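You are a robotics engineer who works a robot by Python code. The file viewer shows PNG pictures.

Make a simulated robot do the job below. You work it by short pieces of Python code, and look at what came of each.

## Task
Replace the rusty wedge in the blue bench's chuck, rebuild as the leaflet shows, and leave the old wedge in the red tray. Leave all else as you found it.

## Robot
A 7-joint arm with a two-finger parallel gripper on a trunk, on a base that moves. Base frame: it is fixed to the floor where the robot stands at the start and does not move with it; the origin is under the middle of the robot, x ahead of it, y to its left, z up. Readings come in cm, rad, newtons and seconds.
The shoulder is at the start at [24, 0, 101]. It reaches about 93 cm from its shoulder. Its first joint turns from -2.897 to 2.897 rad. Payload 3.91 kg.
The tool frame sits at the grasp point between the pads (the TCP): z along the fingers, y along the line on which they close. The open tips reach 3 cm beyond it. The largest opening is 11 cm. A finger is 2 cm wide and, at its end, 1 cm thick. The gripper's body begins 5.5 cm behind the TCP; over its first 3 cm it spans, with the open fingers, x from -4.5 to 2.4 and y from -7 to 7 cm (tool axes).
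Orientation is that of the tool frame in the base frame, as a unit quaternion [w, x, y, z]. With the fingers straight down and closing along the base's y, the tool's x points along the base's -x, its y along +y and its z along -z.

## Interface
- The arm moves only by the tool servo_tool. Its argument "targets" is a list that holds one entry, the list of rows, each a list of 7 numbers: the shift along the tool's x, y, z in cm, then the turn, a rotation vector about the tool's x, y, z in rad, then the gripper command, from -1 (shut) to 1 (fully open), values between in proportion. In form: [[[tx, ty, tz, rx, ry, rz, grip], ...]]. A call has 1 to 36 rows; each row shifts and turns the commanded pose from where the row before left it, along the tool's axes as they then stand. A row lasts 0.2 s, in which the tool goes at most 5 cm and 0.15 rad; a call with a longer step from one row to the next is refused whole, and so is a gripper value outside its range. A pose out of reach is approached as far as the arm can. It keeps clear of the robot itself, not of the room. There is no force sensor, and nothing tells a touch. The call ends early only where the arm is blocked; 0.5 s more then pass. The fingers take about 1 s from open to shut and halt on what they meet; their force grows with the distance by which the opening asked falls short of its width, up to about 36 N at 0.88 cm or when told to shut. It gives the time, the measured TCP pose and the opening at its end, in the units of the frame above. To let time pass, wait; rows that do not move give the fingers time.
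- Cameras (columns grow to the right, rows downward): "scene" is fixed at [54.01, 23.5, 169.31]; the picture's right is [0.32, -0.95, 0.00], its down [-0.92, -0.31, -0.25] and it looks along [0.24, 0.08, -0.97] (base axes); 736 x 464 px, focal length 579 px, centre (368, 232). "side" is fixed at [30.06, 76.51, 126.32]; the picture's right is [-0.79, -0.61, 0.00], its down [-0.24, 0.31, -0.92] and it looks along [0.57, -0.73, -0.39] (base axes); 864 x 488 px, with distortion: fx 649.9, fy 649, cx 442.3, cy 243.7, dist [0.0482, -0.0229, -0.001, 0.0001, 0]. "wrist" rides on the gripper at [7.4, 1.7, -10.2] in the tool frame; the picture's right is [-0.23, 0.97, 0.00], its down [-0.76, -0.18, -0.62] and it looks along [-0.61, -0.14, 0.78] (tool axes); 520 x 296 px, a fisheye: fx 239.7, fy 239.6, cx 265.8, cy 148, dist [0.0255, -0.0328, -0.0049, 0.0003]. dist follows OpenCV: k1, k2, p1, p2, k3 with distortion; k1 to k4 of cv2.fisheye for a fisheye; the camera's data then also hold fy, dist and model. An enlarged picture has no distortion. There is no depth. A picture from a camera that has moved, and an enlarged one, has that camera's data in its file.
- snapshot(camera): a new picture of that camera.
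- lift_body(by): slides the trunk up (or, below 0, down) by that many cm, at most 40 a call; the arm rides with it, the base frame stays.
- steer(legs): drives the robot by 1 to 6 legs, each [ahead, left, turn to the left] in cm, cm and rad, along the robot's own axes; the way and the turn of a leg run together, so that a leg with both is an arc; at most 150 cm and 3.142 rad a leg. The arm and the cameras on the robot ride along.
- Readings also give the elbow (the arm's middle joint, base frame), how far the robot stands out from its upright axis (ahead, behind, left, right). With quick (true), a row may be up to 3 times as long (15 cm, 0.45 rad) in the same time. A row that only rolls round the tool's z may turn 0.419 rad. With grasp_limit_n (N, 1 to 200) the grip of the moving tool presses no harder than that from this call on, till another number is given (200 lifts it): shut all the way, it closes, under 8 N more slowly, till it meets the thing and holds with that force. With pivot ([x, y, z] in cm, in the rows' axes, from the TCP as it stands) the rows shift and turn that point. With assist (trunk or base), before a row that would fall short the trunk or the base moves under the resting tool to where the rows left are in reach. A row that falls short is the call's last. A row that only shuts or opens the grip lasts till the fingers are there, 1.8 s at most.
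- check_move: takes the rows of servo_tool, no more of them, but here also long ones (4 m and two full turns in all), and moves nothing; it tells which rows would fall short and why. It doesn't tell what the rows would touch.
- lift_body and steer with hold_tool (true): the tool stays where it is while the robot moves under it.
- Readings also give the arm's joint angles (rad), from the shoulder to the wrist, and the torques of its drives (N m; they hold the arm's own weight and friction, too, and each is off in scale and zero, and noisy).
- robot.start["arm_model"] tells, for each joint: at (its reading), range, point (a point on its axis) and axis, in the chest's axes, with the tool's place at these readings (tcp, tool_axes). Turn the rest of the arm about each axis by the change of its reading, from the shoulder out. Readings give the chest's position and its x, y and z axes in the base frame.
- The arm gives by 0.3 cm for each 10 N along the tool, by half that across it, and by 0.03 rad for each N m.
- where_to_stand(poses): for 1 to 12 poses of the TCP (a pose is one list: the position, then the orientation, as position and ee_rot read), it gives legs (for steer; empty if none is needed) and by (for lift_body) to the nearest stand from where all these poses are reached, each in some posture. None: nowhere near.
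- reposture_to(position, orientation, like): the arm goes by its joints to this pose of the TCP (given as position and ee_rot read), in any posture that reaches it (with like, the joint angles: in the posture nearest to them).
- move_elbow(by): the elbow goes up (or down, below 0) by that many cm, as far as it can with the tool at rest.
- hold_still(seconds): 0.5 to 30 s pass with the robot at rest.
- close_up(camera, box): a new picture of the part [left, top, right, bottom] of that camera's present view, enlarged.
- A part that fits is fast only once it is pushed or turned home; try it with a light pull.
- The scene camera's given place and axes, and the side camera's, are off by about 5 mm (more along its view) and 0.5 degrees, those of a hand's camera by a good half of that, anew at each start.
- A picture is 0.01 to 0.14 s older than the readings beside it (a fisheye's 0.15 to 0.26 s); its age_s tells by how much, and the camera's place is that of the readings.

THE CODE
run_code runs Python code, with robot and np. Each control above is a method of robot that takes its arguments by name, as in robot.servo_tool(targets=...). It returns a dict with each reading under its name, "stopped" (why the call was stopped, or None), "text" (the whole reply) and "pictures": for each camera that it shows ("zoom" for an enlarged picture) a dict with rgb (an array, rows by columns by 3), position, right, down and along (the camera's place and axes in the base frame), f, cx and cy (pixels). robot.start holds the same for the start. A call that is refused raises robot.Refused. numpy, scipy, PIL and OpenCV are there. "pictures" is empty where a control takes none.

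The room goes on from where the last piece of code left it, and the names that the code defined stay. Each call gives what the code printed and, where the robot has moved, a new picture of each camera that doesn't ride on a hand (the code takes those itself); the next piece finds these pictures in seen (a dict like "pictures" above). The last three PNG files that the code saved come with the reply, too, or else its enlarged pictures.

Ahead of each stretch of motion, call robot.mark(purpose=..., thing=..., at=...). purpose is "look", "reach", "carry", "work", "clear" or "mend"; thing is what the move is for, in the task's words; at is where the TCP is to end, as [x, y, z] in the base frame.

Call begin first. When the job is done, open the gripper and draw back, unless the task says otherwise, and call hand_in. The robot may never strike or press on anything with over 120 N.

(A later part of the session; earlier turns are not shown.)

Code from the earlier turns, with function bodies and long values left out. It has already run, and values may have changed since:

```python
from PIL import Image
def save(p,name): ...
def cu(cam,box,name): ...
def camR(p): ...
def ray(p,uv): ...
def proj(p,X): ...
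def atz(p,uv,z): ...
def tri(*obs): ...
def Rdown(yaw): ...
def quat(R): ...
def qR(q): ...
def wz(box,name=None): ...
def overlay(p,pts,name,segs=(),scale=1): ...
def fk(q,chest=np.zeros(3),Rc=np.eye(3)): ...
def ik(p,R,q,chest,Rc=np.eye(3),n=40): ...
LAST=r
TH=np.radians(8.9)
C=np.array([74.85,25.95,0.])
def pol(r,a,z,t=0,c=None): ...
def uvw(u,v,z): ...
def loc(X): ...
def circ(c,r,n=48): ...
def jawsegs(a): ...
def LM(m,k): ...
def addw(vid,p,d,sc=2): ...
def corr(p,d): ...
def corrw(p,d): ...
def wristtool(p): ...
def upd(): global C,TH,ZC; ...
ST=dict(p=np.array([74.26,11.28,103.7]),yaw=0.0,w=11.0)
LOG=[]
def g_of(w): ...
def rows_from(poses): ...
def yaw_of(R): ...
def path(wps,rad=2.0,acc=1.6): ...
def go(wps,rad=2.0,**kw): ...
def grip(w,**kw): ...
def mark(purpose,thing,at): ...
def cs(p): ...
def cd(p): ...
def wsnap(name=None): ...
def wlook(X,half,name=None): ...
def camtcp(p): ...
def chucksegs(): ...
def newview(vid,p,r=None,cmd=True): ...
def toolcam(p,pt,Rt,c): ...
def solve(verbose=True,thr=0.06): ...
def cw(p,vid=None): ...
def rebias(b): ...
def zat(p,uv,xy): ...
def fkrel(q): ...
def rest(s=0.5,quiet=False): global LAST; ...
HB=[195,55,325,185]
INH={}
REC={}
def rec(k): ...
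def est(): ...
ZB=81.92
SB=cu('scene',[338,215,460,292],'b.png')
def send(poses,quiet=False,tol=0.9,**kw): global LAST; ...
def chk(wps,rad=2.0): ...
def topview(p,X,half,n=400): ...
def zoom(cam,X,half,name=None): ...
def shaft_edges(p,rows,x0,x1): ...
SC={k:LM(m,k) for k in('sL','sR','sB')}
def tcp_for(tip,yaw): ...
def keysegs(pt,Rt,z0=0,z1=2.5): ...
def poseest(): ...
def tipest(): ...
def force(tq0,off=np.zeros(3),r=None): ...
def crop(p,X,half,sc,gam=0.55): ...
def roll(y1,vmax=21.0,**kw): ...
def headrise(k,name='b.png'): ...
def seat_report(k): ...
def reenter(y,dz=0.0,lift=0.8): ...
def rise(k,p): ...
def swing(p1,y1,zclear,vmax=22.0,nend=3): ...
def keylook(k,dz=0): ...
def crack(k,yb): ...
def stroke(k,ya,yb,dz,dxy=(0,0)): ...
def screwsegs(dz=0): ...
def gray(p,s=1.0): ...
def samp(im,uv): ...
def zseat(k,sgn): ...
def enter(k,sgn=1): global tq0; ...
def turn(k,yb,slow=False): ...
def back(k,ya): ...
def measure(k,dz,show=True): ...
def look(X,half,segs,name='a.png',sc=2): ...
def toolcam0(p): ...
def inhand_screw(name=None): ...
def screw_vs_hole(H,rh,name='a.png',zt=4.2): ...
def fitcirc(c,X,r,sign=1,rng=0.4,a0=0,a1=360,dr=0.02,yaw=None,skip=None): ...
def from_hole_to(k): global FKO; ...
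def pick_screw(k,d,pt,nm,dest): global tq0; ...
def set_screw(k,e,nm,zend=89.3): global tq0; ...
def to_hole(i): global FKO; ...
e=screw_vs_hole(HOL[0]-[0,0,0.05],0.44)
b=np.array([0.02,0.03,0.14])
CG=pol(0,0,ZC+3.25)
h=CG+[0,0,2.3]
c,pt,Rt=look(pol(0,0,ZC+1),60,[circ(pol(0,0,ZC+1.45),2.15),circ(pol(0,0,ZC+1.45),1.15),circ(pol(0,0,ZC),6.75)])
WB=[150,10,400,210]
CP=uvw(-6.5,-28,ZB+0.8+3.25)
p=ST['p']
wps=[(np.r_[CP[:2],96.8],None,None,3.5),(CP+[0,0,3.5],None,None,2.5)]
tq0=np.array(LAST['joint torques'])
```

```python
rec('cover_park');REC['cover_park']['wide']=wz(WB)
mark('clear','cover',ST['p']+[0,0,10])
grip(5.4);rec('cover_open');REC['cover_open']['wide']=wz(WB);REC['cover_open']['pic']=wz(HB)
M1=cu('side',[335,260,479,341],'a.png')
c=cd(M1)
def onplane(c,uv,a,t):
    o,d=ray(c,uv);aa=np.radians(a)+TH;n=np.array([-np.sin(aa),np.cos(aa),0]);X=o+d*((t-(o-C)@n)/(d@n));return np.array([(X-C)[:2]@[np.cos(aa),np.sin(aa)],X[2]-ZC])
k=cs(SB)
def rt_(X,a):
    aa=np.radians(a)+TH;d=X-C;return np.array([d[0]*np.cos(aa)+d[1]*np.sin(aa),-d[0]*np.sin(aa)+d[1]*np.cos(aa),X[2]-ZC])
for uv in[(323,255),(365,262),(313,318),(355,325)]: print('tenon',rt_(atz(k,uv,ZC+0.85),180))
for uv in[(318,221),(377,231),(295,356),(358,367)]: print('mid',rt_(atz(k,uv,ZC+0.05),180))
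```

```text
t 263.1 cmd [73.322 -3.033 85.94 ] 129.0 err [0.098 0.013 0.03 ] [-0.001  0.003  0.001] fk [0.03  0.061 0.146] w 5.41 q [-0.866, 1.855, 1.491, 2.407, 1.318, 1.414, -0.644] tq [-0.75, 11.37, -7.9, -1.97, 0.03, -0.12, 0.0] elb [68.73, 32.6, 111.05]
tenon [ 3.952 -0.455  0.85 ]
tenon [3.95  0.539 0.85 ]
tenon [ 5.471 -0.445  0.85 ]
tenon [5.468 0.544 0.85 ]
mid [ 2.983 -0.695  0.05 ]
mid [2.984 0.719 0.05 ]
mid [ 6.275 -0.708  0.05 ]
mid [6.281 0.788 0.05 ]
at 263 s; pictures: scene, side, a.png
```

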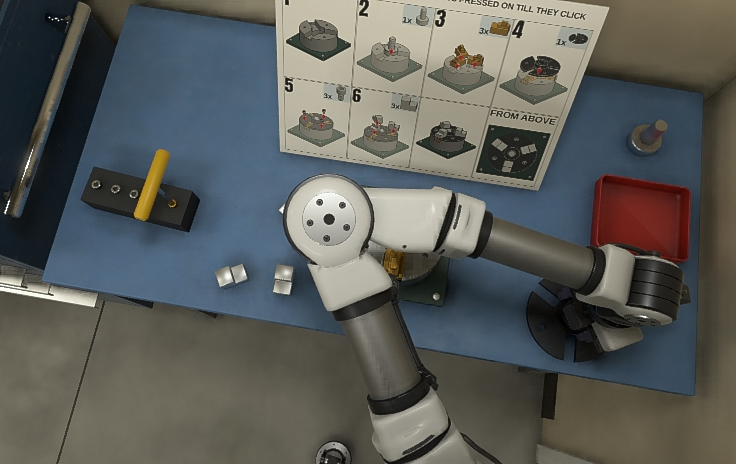

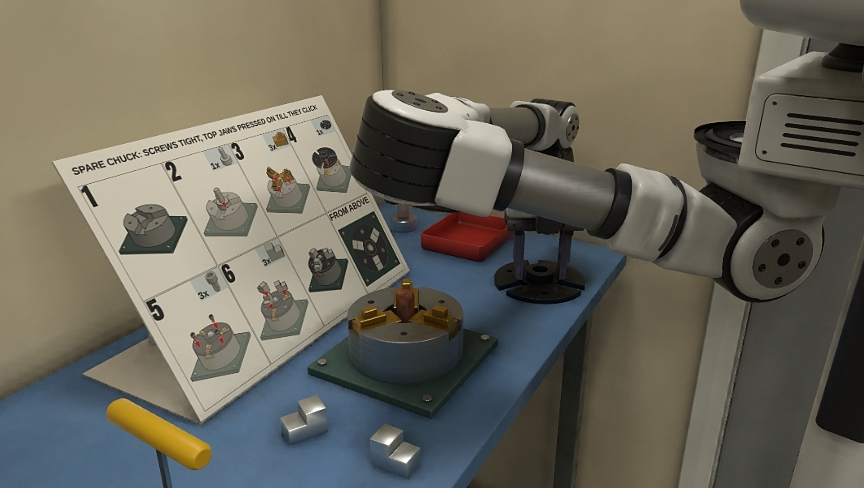

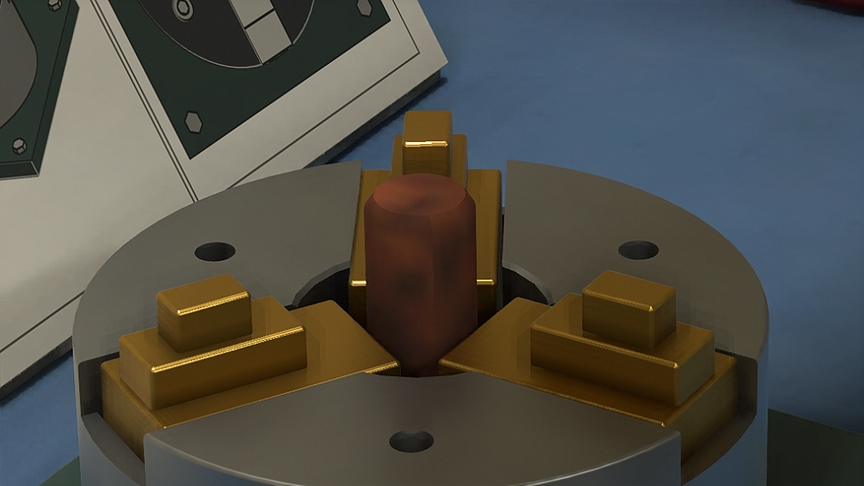

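```python
c=cd(M1)
# jaw A, near side is t<0
for nm,uv,t in[('tenon top out',(651,308),-0.5),('tenon top in',(583,289),-0.5),('tenon bot',(651,347),-0.5),('mid top out',(676,366),-0.75),('mid top in',(531,327),-0.75),('mid bot out',(676,409),-0.75),('mid bot in',(531,366),-0.75),('body out',(668,426),-1.5),('body in',(440,360),-1.5),('body out far',(737,358),1.5),('body in far',(518,298),1.5),('slot edge',(680,432),-1.6),('slot far',(757,360),1.6),('lip',(757,408),1.6)]:
    print(nm,onplane(c,uv,180,t))
for uv,k_ in[((411,441),'sL'),((214,251),'sB'),((638,250),'sR')]: print(k_,zat(c,uv,SC[k_])-ZC)
MG={j:pol(4.0,a,ZC-0.7+3) for j,a in(('A',180),('B',60),('C',-60))};MY={'A':9,'B':69,'C':129}
h=MG['C']+[0,0,2.8];p=ST['p']
mark('reach','back-right base jaw',MG['C'])
go([(p+[0,0,2.5],None,None,1.5),(np.r_[p[:2]+[0.3,2],97],None,4.5,4),(h+[0,0,1.5],129,3.2,4.5),(h,None,None,1.2)],rad=3.0);rest()
def rect(a,r0,r1,hw,z): return np.array([pol(r,a,ZC+z,t) for r,t in[(r0,-hw),(r0,hw),(r1,hw),(r1,-hw),(r0,-hw)]])
def msegs(a): return [rect(a,3.95,5.47,0.5,0.85),rect(a,2.98,6.28,0.75,0.05),rect(a,1.2,6.3,1.5,-0.85)]
c,pt,Rt=look(pol(3,-60,ZC),60,msegs(-60)+[circ(pol(0,0,ZC+1.7),0.9)]);print(pt-MG['C'])
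```

```text
tenon top out [5.47  0.905]
tenon top in [3.982 0.912]
tenon bot [5.474 0.062]
mid top out [ 6.155 -0.035]
mid top in [ 2.966 -0.075]
mid bot out [ 6.162 -0.968]
mid bot in [ 2.958 -0.938]
body out [ 6.401 -0.883]
body in [ 1.352 -0.885]
body out far [ 6.282 -0.943]
body in far [ 1.32  -0.965]
slot edge [ 6.713 -0.87 ]
slot far [ 6.668 -0.928]
lip [ 6.687 -1.995]
sL -0.8893594809313186
sB -0.8694407420357919
sR -0.8820766814208554
t 266.2 cmd [77.884 22.53  94.618] 129.0 err [ 0.026  0.07  -0.028] [-0.002  0.001 -0.001] fk [0.056 0.084 0.057] w 3.25 q [-1.52, 1.784, 1.267, 2.176, 1.222, 1.689, 0.183] tq [-0.64, 12.5, -8.5, -2.94, 0.07, -0.19, 0.07] elb [48.76, 43.17, 109.5]
rest t 266.7 err [ 0.036  0.06  -0.028] [-0.001 -0.002 -0.001] w 3.25 q [-1.52, 1.784, 1.267, 2.176, 1.222, 1.689, 0.182] tq [-0.79, 13.14, -8.79, -2.62, 0.01, -0.11, 0.01]
[0.027 0.08  2.754]
at 267 s; pictures: scene, side, a.png
```

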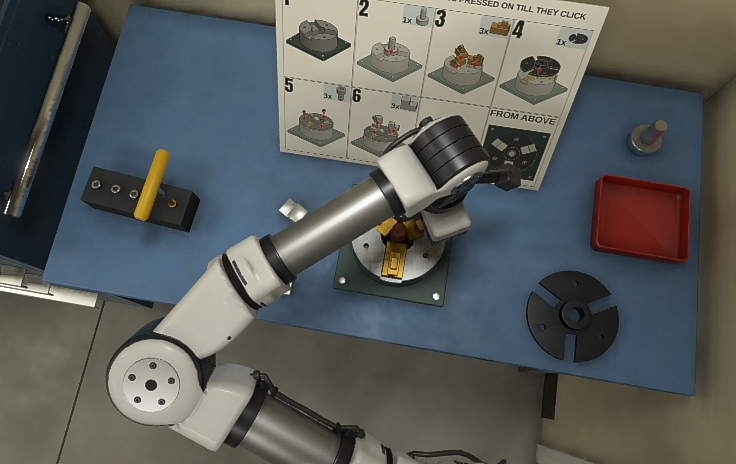

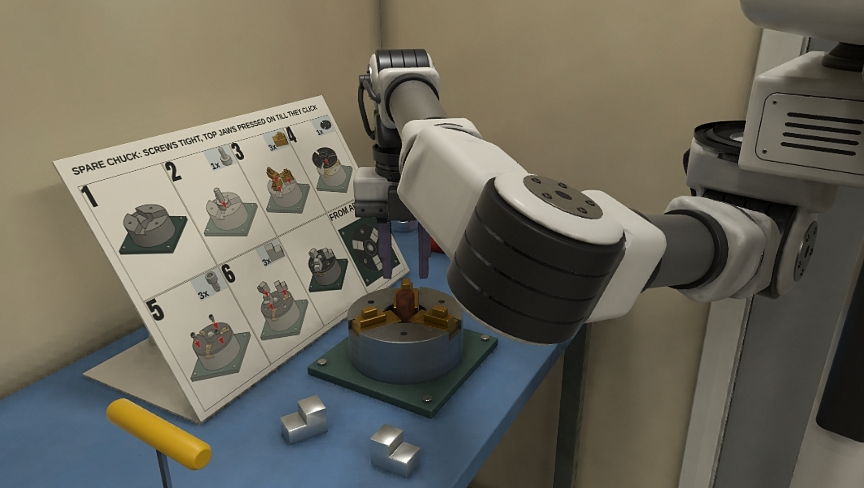

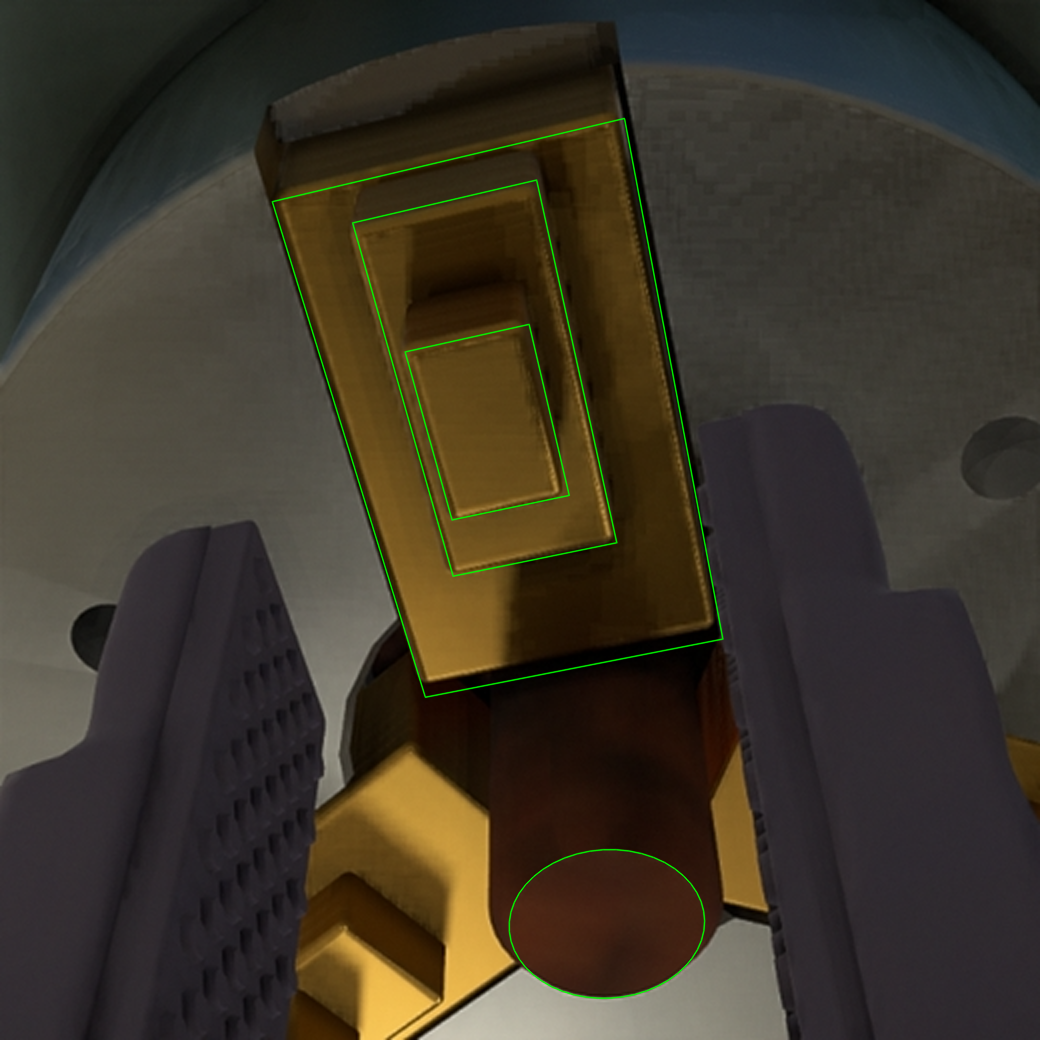

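```python
def take_master(j,nm,dxy):
    global tq0
    tq0=np.mean([l[7] for l in LOG[-2:]],0)
    p=MG[j]+np.r_[dxy,0]
    go([(p,None,2.7,1.2)],quiet=True)
    grip(0);print(force(tq0,np.array([0,0,2.6])))
    if not 1.3<LAST['gripper_width']<1.7: raise RuntimeError('bad grip')
    rec('m'+j+'_seat');REC['m'+j+'_seat']['pic']=A1=wz(HB)
    mark('carry',nm,MP[j])
    go([(p+[0,0,2.0],None,None,0.6),(p+[0,0,3.8],None,None,1.2)]);rest(quiet=True);print(force(tq0,np.array([0,0,2.6])))
    INH['m'+j]=A2=wz(HB);rec('m'+j+'_up');Image.fromarray(np.hstack([A1['rgb'],A2['rgb']]).astype(np.uint8)).save('b.png')
MP={'C':uvw(5.5,-17,87.3),'B':uvw(-1.5,-16,87.3),'A':uvw(-9,-14.5,87.3)}
take_master('C','back-right base jaw',(-0.02,-0.07))
T=cu('side',[345,240,465,340],'c.png');T2=cu('scene',[338,184,460,261],'a.png')
```

```text
t 268.6 cmd [77.864 22.46  91.818] 129.0 err [ 0.086 -0.08  -0.028] [-0.001  0.003 -0.001] fk [ 0.037  0.037 -0.069] w 1.52 q [-1.52, 1.752, 1.33, 2.208, 1.281, 1.653, 0.173] tq [-0.59, 12.84, -8.6, -2.35, -0.04, -0.1, 0.04] elb [48.99, 43.42, 108.05]
[0.406 0.146 0.339 0.003]
t 270.0 cmd [77.864 22.46  95.618] 129.0 err [-0.084  0.    -0.148] [-0.001  0.003 -0.001] fk [ 0.001  0.011 -0.036] w 1.52 q [-1.518, 1.796, 1.248, 2.168, 1.201, 1.7, 0.183] tq [-0.38, 13.44, -9.49, -3.33, 0.0, -0.05, 0.06] elb [48.78, 42.98, 109.93]
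[ 0.096 -0.018 -2.656 -0.01 ]
at 270 s; pictures: scene, side, b.png, c.png, a.png
```

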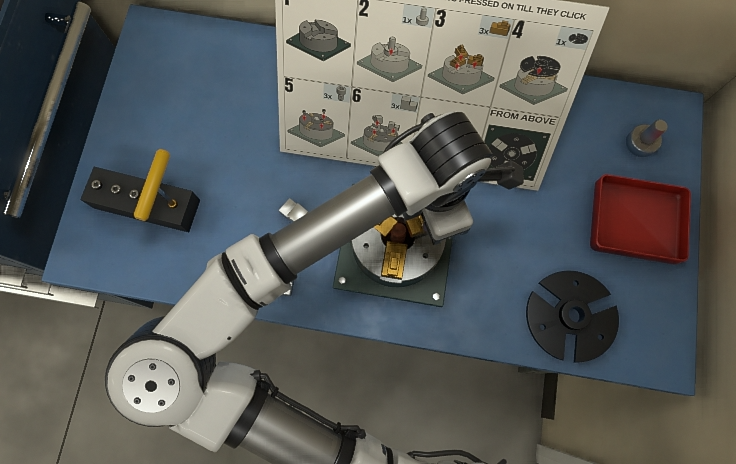

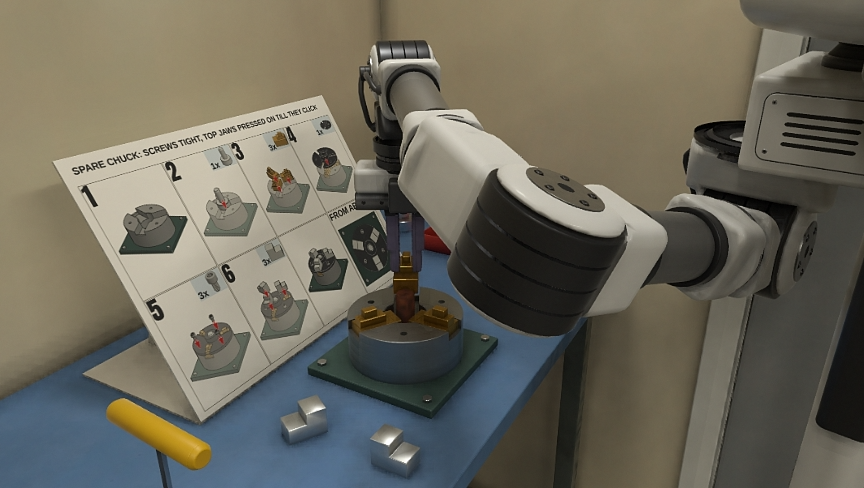

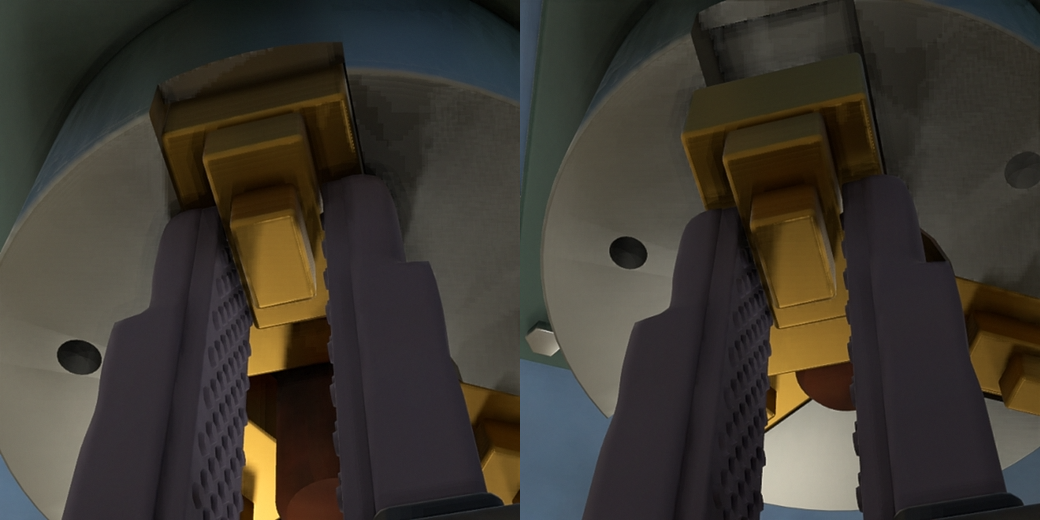

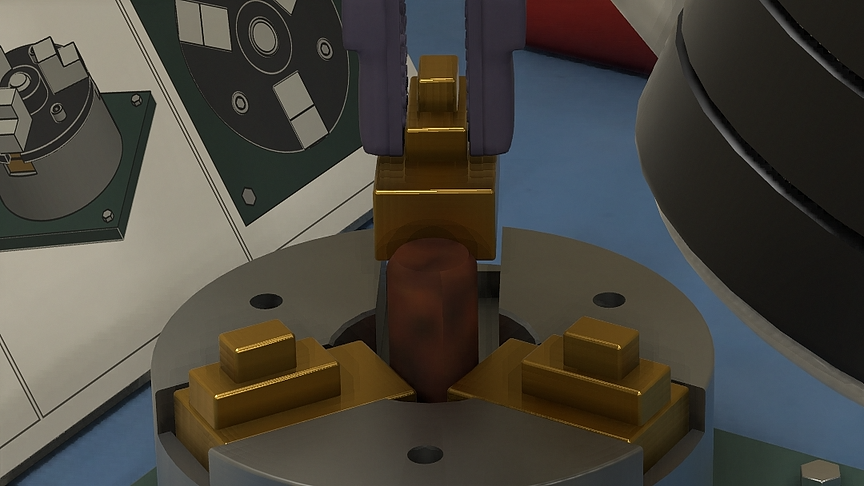

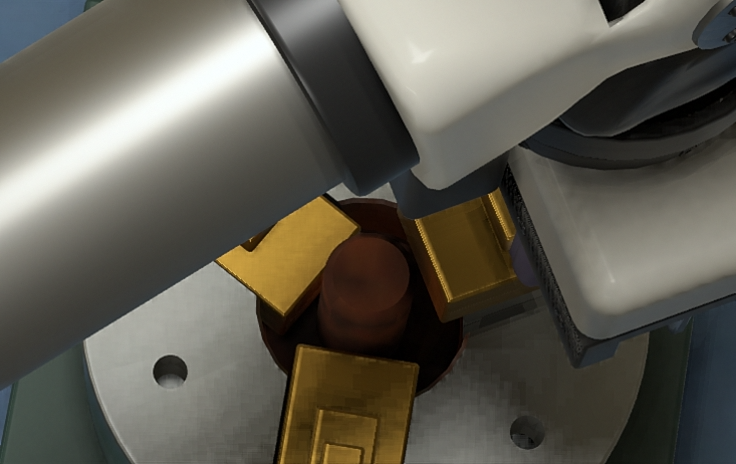

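```python
xy=pol(1.33,-60,0);pt,Rt=poseest()
zt,zb=zat(cd(T),(436,190),xy),zat(cd(T),(385,260),xy);print(zt,zb,pt[2]-zt,pt[2]-zb)
HM=pt[2]-zb;ZB=81.95
def park_master(j,nm):
    global tq0
    p=MP[j].copy();p[2]=ZB+HM
    go([(np.r_[p[:2],ST['p'][2]],None,None,3.5),(p+[0,0,1.0],None,None,2.5)],rad=3.0)
    tq0=np.array(LAST['joint torques'])
    go([(p-[0,0,0.05],None,None,0.5)]);F=force(tq0,np.array([0,0,4.]));print(F)
    rec('m'+j+'_park');REC['m'+j+'_park']['pic']=A1=wz(HB);return F
F=park_master('C','back-right base jaw');save(REC['mC_park']['pic'],'b.png')
T=zoom('side',MP['C']-[0,0,3],50,'c.png')
```

```text
92.31288067225404 90.43552208507268 3.1658344703000125 5.043193057481375
t 272.6 cmd [83.456  9.707 87.993] 129.0 err [ 0.004 -0.147 -0.113] [-0.001  0.003 -0.001] fk [ 0.027 -0.113 -0.009] w 1.52 q [-1.126, 1.81, 1.487, 2.147, 1.326, 1.508, -0.133] tq [-0.61, 14.4, -10.25, -2.2, -0.03, -0.04, 0.0] elb [61.71, 38.51, 109.75]
t 273.4 cmd [83.456  9.707 86.943] 129.0 err [ 0.084 -0.087  0.127] [-0.001  0.003 -0.001] fk [ 0.061 -0.122  0.126] w 1.52 q [-1.122, 1.801, 1.508, 2.15, 1.344, 1.497, -0.133] tq [-1.55, 12.74, -7.55, -1.21, 0.01, 0.23, 0.08] elb [61.94, 39.04, 109.25]
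[ 0.475 -1.031  7.838  0.08 ]
at 273 s; pictures: scene, side, b.png, c.png
```

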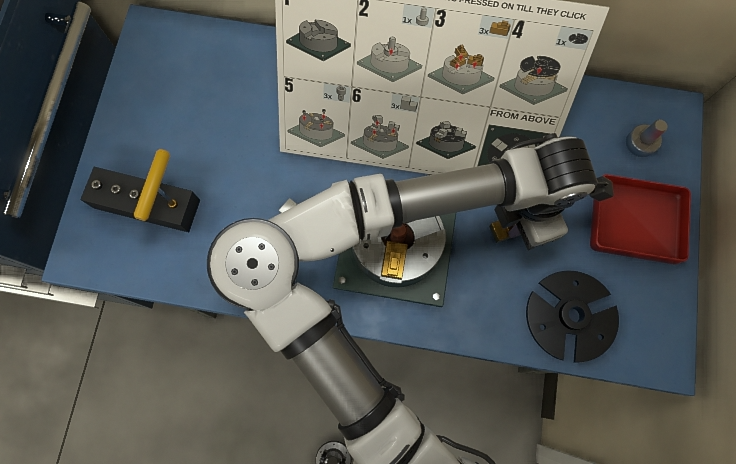

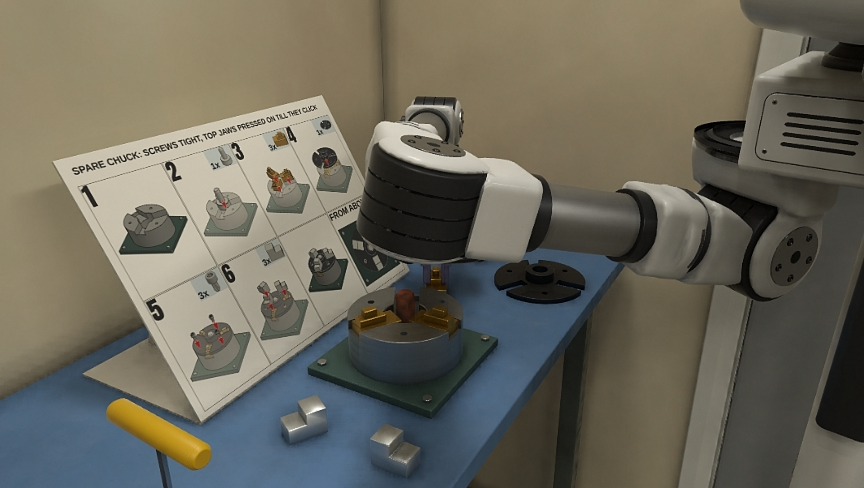

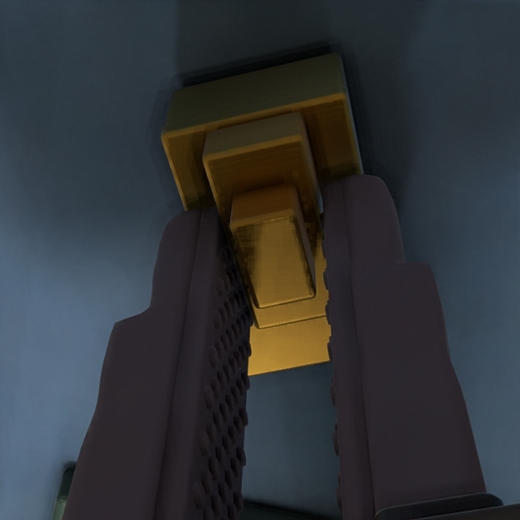

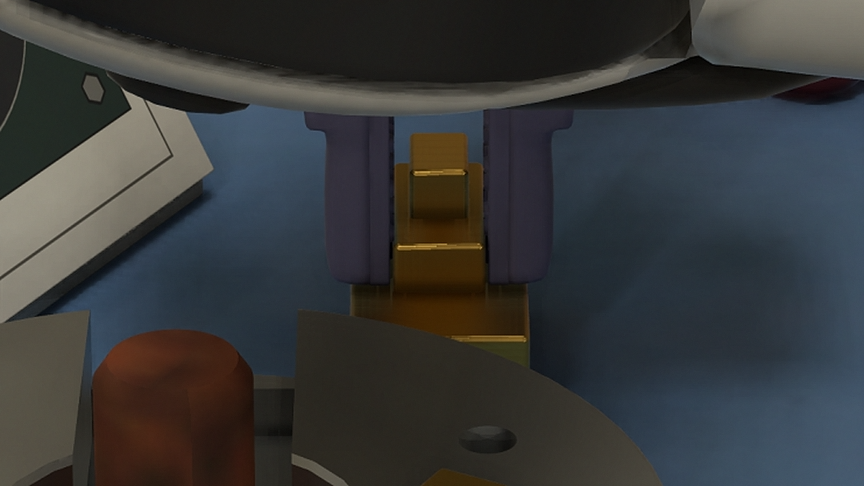

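```python
ZB=82.05
MA={'A':180,'B':60,'C':-60}
def release_master(j,nm):
    mark('clear',nm,ST['p']+[0,0,9]);grip(3.0,quiet=True);rec('m'+j+'_open');REC['m'+j+'_open']['pic']=wz(HB,'c.png')
def over_master(j,nm):
    h=MG[j]+[0,0,2.8];p=ST['p'];mark('reach',nm,MG[j])
    go([(p+[0,0,2.5],None,None,1.5),(np.r_[p[:2]+[-0.5,1.5],96.5],ST['yaw']-8,None,4),(h+[0,0,1.8],MY[j],3.0,4.5),(h,None,None,1.2)],rad=3.0);rest()
    c,pt,Rt=look(pol(3.5,MA[j],ZC),60,msegs(MA[j])+[circ(pol(0,0,ZC+1.7),0.9)]);print(pt-MG[j]);return c,pt,Rt
def msegs(a): return [rect(a,3.96,5.47,0.5,0.9),rect(a,2.98,6.2,0.75,-0.03),rect(a,1.33,6.32,1.48,-0.91)]
release_master('C','back-right base jaw')
c,pt,Rt=over_master('B','back-left base jaw')
```

```text
t 277.2 cmd [76.801 29.373 94.618] 69.0 err [0.079 0.047 0.082] [-0.001 -0.003  0.007] fk [ 0.006  0.131 -0.041] w 3.0 q [-1.655, 1.778, 1.29, 2.108, 1.246, 1.698, 1.429] tq [-0.46, 13.36, -9.03, -2.23, 0.03, -0.1, -0.03] elb [43.84, 43.93, 109.63]
rest t 277.7 err [0.069 0.037 0.102] [-0.001 -0.003  0.007] w 3.0 q [-1.655, 1.778, 1.288, 2.108, 1.246, 1.698, 1.428] tq [-0.8, 13.87, -8.98, -2.5, 0.0, -0.07, 0.0]
[0.026 0.105 2.94 ]
at 278 s; pictures: scene, side, c.png, a.png
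```

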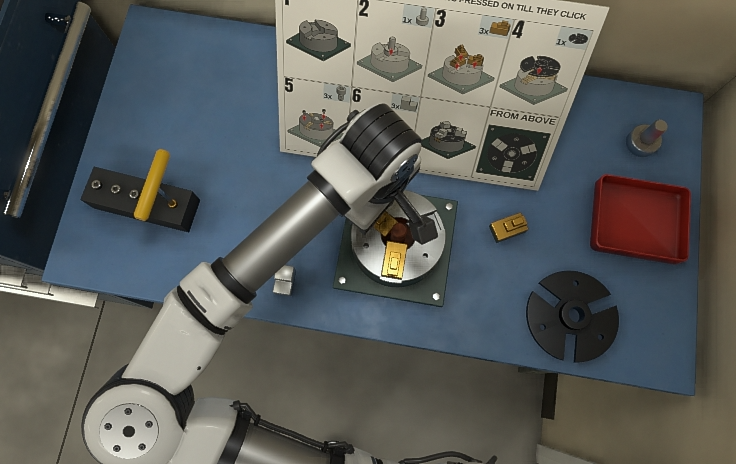

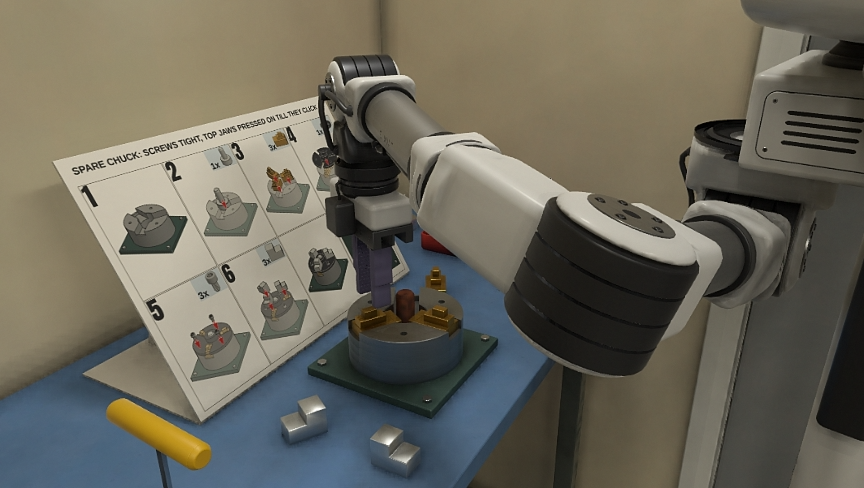

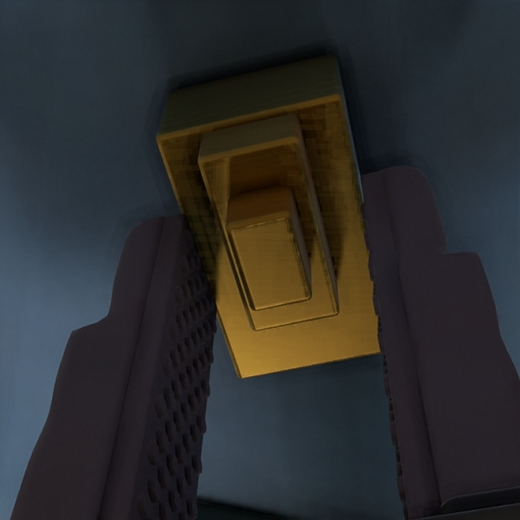

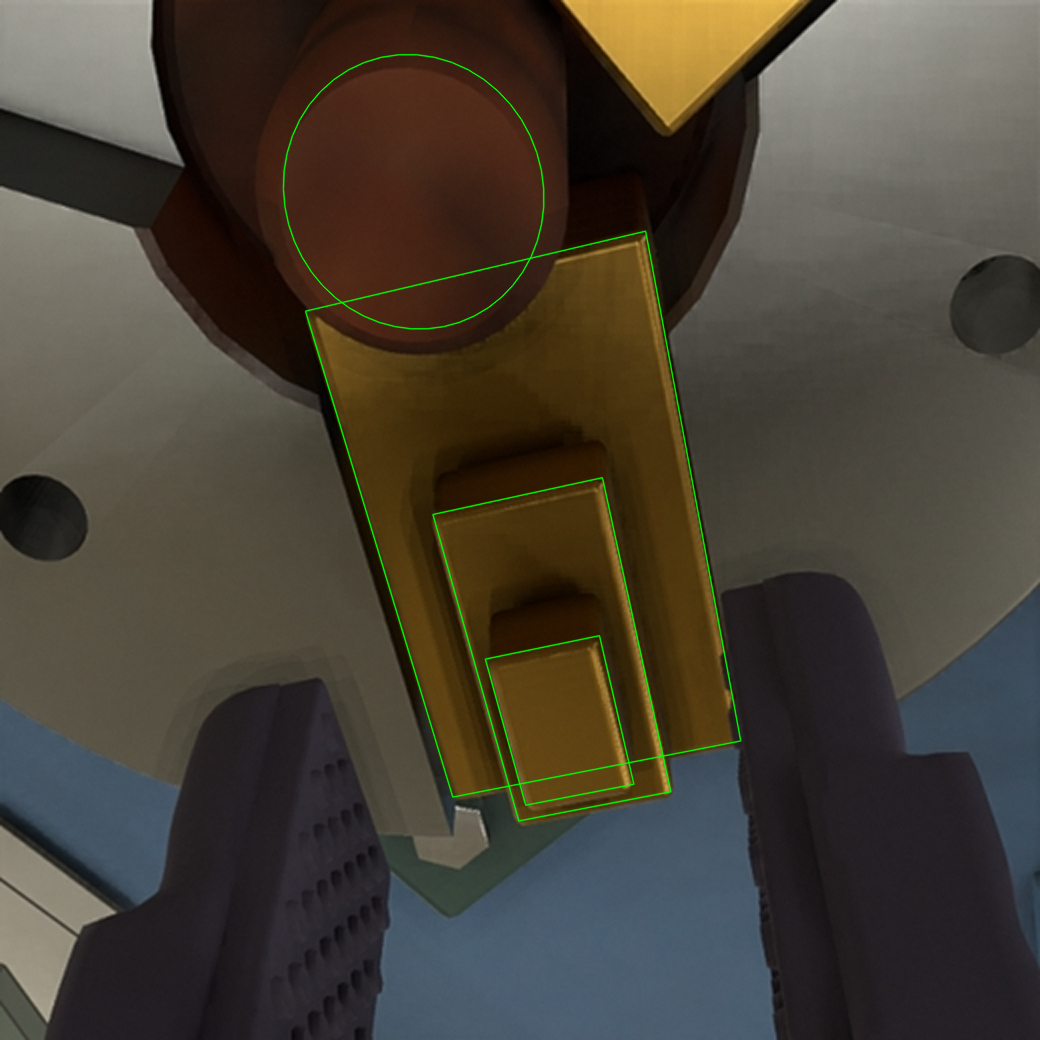

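```python
def take_master(j,nm,dxy,up=3.8):
    global tq0
    tq0=np.mean([l[7] for l in LOG[-2:]],0)
    p=MG[j]+np.r_[dxy,0]
    go([(p,None,2.7,1.2)],quiet=True)
    grip(0);print(force(tq0,np.array([0,0,2.6])))
    if not 1.3<LAST['gripper_width']<1.7: raise RuntimeError('bad grip')
    rec('m'+j+'_seat');REC['m'+j+'_seat']['pic']=A1=wz(HB)
    mark('carry',nm,MP[j])
    go([(p+[0,0,2.0],None,None,0.6),(p+[0,0,up],None,None,1.8)]);print(force(tq0,np.array([0,0,2.6])))
    INH['m'+j]=A2=wz(HB);rec('m'+j+'_up');Image.fromarray(np.hstack([A1['rgb'],A2['rgb']]).astype(np.uint8)).save('b.png')
    if not 1.3<LAST['gripper_width']<1.7: raise RuntimeError('lost')
take_master('B','back-left base jaw',(-0.01,-0.07),5.6)
F=park_master('B','back-left base jaw');save(REC['mB_park']['pic'],'a.png')
```

```text
t 279.9 cmd [76.791 29.303 91.818] 69.0 err [-0.071  0.097 -0.158] [-0.002 -0.001 -0.001] fk [ 0.055  0.095 -0.163] w 1.52 q [-1.656, 1.742, 1.347, 2.14, 1.306, 1.662, 1.424] tq [-0.53, 13.48, -9.09, -2.21, -0.01, -0.12, 0.03] elb [43.96, 43.76, 108.15]
[-0.084  0.162  0.044  0.046]
t 281.5 cmd [76.791 29.303 97.418] 69.0 err [ 0.119  0.017 -0.108] [-0.003  0.001  0.001] fk [-0.049 -0.012 -0.177] w 1.52 q [-1.649, 1.806, 1.236, 2.08, 1.196, 1.735, 1.436] tq [-0.44, 14.46, -10.32, -2.91, -0.09, 0.0, 0.0] elb [44.28, 43.43, 110.5]
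[ 0.529  0.204 -4.385  0.015]
t 284.1 cmd [76.385  9.601 88.093] 69.0 err [ 0.095 -0.071 -0.093] [-0.002 -0.001 -0.001] fk [-0.062 -0.106  0.03 ] w 1.52 q [-1.258, 1.84, 1.428, 2.372, 1.283, 1.473, 0.82] tq [-0.95, 11.76, -8.83, -2.55, 0.07, -0.16, -0.01] elb [57.52, 40.19, 111.0]
t 285.0 cmd [76.385  9.601 87.043] 69.0 err [-0.065  0.009  0.037] [-0.002 -0.001 -0.001] fk [-0.069  0.064  0.078] w 1.52 q [-1.258, 1.831, 1.456, 2.379, 1.311, 1.461, 0.819] tq [-0.19, 11.59, -8.55, -2.69, 0.08, -0.2, -0.04] elb [57.61, 40.73, 110.51]
[-0.137  0.156  0.8   -0.028]
at 285 s; pictures: scene, side, b.png, a.png
```

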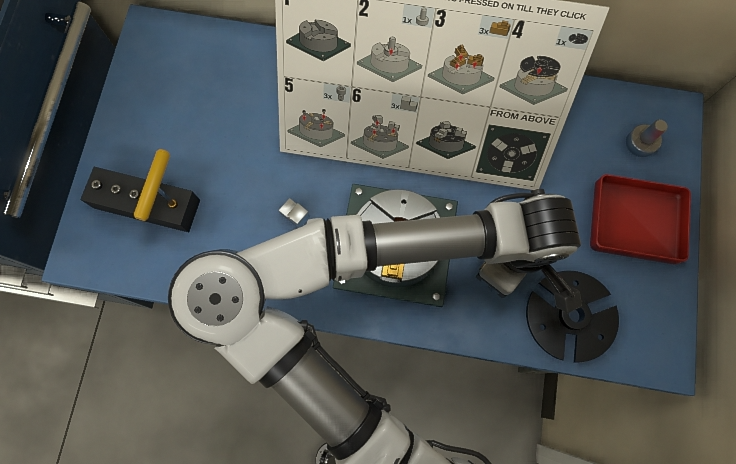

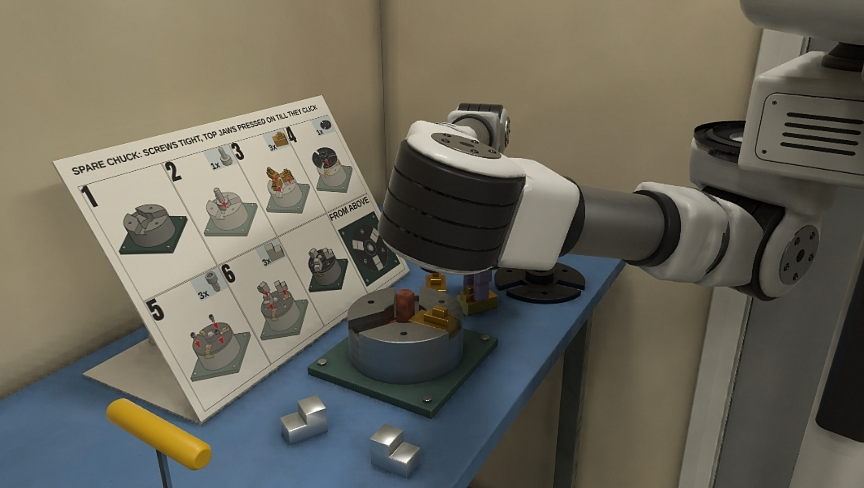

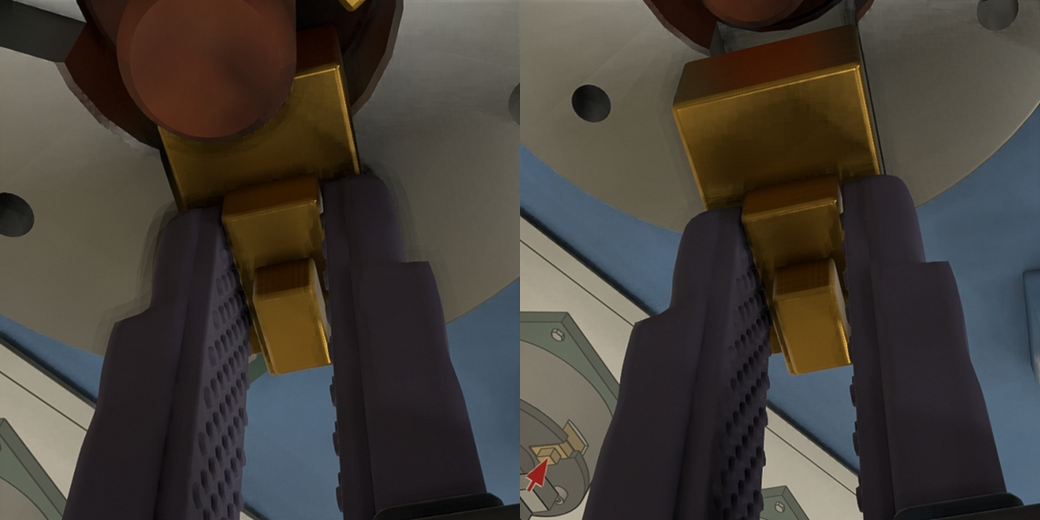

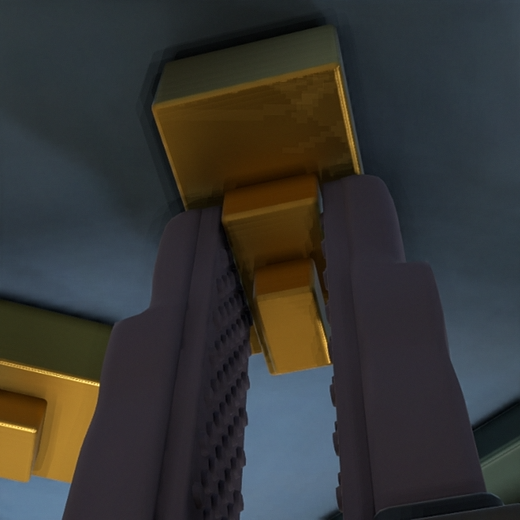

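```python
send([(ST['p']-[0,0,0.14],ST['yaw'],0)]);F=force(tq0,np.array([0,0,4.]));print(F)
rec('mB_park');REC['mB_park']['pic']=wz(HB)
release_master('B','back-left base jaw')
MP['A']=uvw(6,-23.7,87.0);ZB=81.98
c,pt,Rt=over_master('A','front base jaw')
```

```text
t 285.4 cmd [76.385  9.601 86.903] 69.0 err [-0.065 -0.001  0.177] [-0.002 -0.001 -0.001] fk [-0.091  0.05   0.166] w 1.52 q [-1.258, 1.829, 1.457, 2.379, 1.311, 1.461, 0.817] tq [-0.17, 10.85, -7.01, -2.25, 0.12, -0.16, 0.04] elb [57.61, 40.73, 110.51]
[-0.193 -0.042  5.983  0.052]
t 289.4 cmd [71.416 25.014 94.618] 9.0 err [-0.086  0.056 -0.048] [-0.006 -0.    -0.001] fk [-0.068  0.082  0.071] w 3.02 q [-1.749, 1.78, 1.208, 2.316, 1.164, 1.682, 2.358] tq [-0.94, 11.84, -7.93, -3.02, 0.07, -0.13, 0.0] elb [40.54, 43.4, 109.71]
rest t 289.9 err [-0.076  0.066 -0.038] [-0.006 -0.     0.001] w 3.02 q [-1.749, 1.78, 1.208, 2.316, 1.164, 1.682, 2.356] tq [-0.69, 12.32, -7.95, -3.15, 0.01, -0.06, -0.01]
[-0.081  0.088  2.813]
at 290 s; pictures: scene, side, c.png, a.png
```

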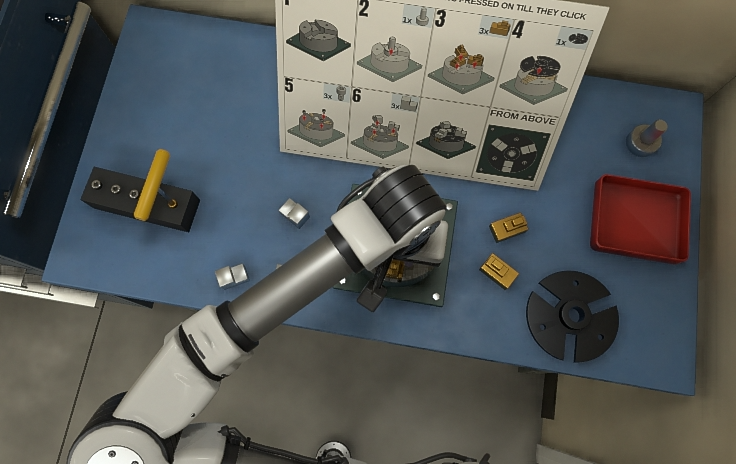

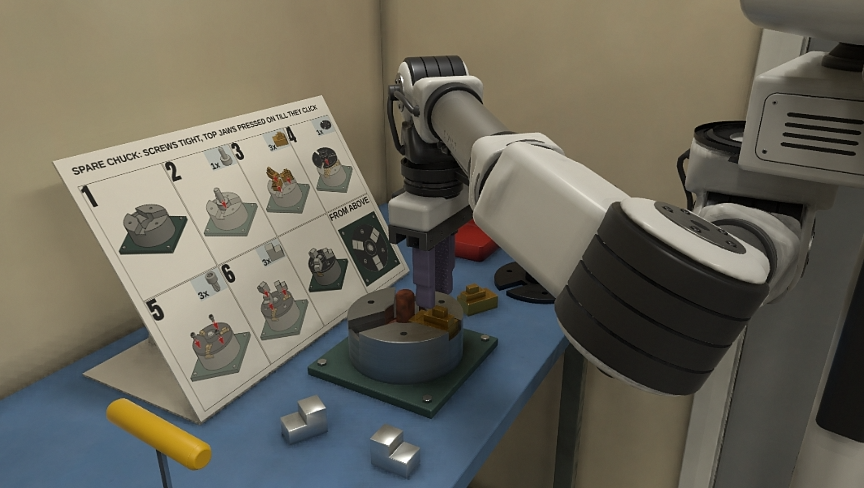

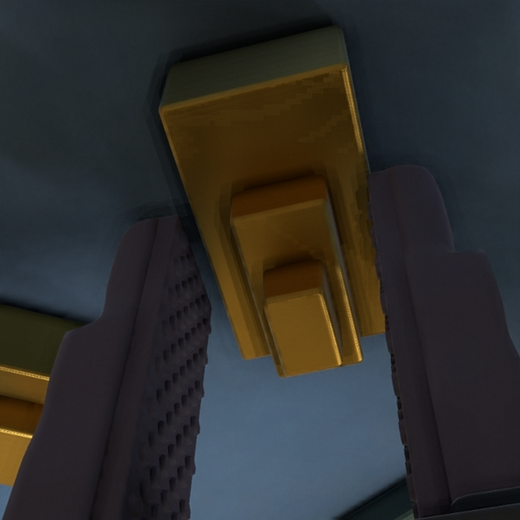

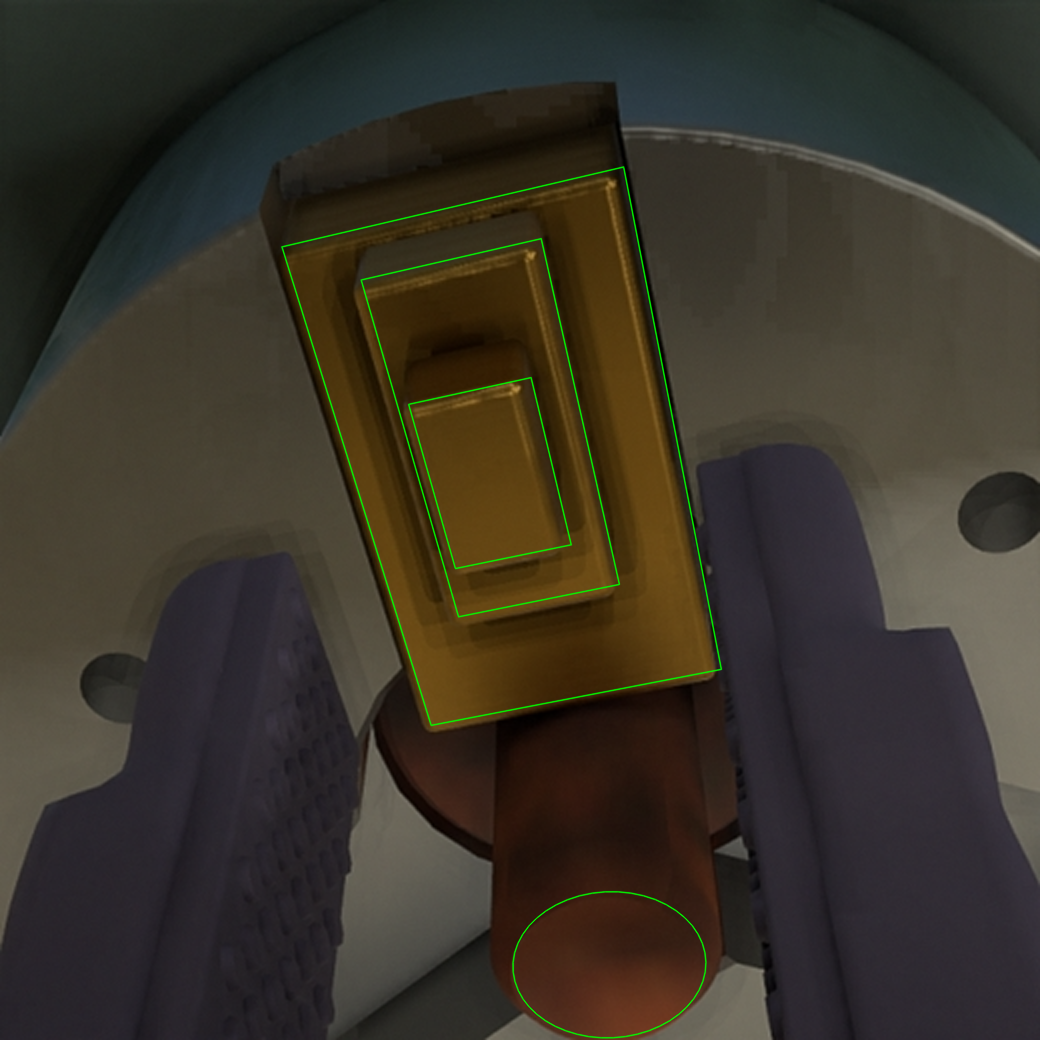

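```python
take_master('A','front base jaw',(0.09,-0.09),5.6)
F=park_master('A','front base jaw');save(REC['mA_park']['pic'],'a.png')
```

```text
t 291.9 cmd [71.506 24.924 91.818] 9.0 err [-0.096 -0.034  0.032] [-0.004  0.002 -0.001] fk [-0.098  0.022  0.081] w 1.53 q [-1.745, 1.749, 1.276, 2.349, 1.232, 1.649, 2.342] tq [-1.0, 11.55, -8.21, -2.64, 0.08, -0.09, 0.04] elb [40.83, 43.94, 108.19]
[-0.073 -0.133  0.467  0.048]
t 293.5 cmd [71.506 24.924 97.418] 9.0 err [-0.046 -0.004 -0.098] [-0.004  0.004 -0.001] fk [-0.002  0.028  0.05 ] w 1.52 q [-1.74, 1.817, 1.148, 2.276, 1.101, 1.714, 2.36] tq [-0.48, 12.57, -8.58, -4.0, 0.06, -0.09, -0.01] elb [41.06, 43.32, 110.94]
[-0.063 -0.11  -3.387 -0.006]
t 296.6 cmd [84.996  3.167 88.023] 9.0 err [-0.106 -0.067 -0.063] [-0.002 -0.002 -0.001] fk [-0.094  0.002  0.064] w 1.52 q [-0.939, 1.805, 1.496, 2.089, 1.333, 1.517, 1.834] tq [-0.73, 14.03, -10.16, -2.17, 0.08, -0.2, 0.07] elb [67.22, 34.75, 109.51]
t 297.4 cmd [84.996  3.167 86.973] 9.0 err [0.024 0.063 0.137] [-0.004 -0.002 -0.001] fk [-0.064  0.038  0.145] w 1.52 q [-0.939, 1.792, 1.515, 2.093, 1.351, 1.504, 1.833] tq [-0.66, 12.98, -7.74, -1.89, 0.08, 0.2, 0.03] elb [67.26, 34.75, 108.96]
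[ 0.634 -1.433  5.632 -0.038]
at 297 s; pictures: scene, side, b.png, a.png
```

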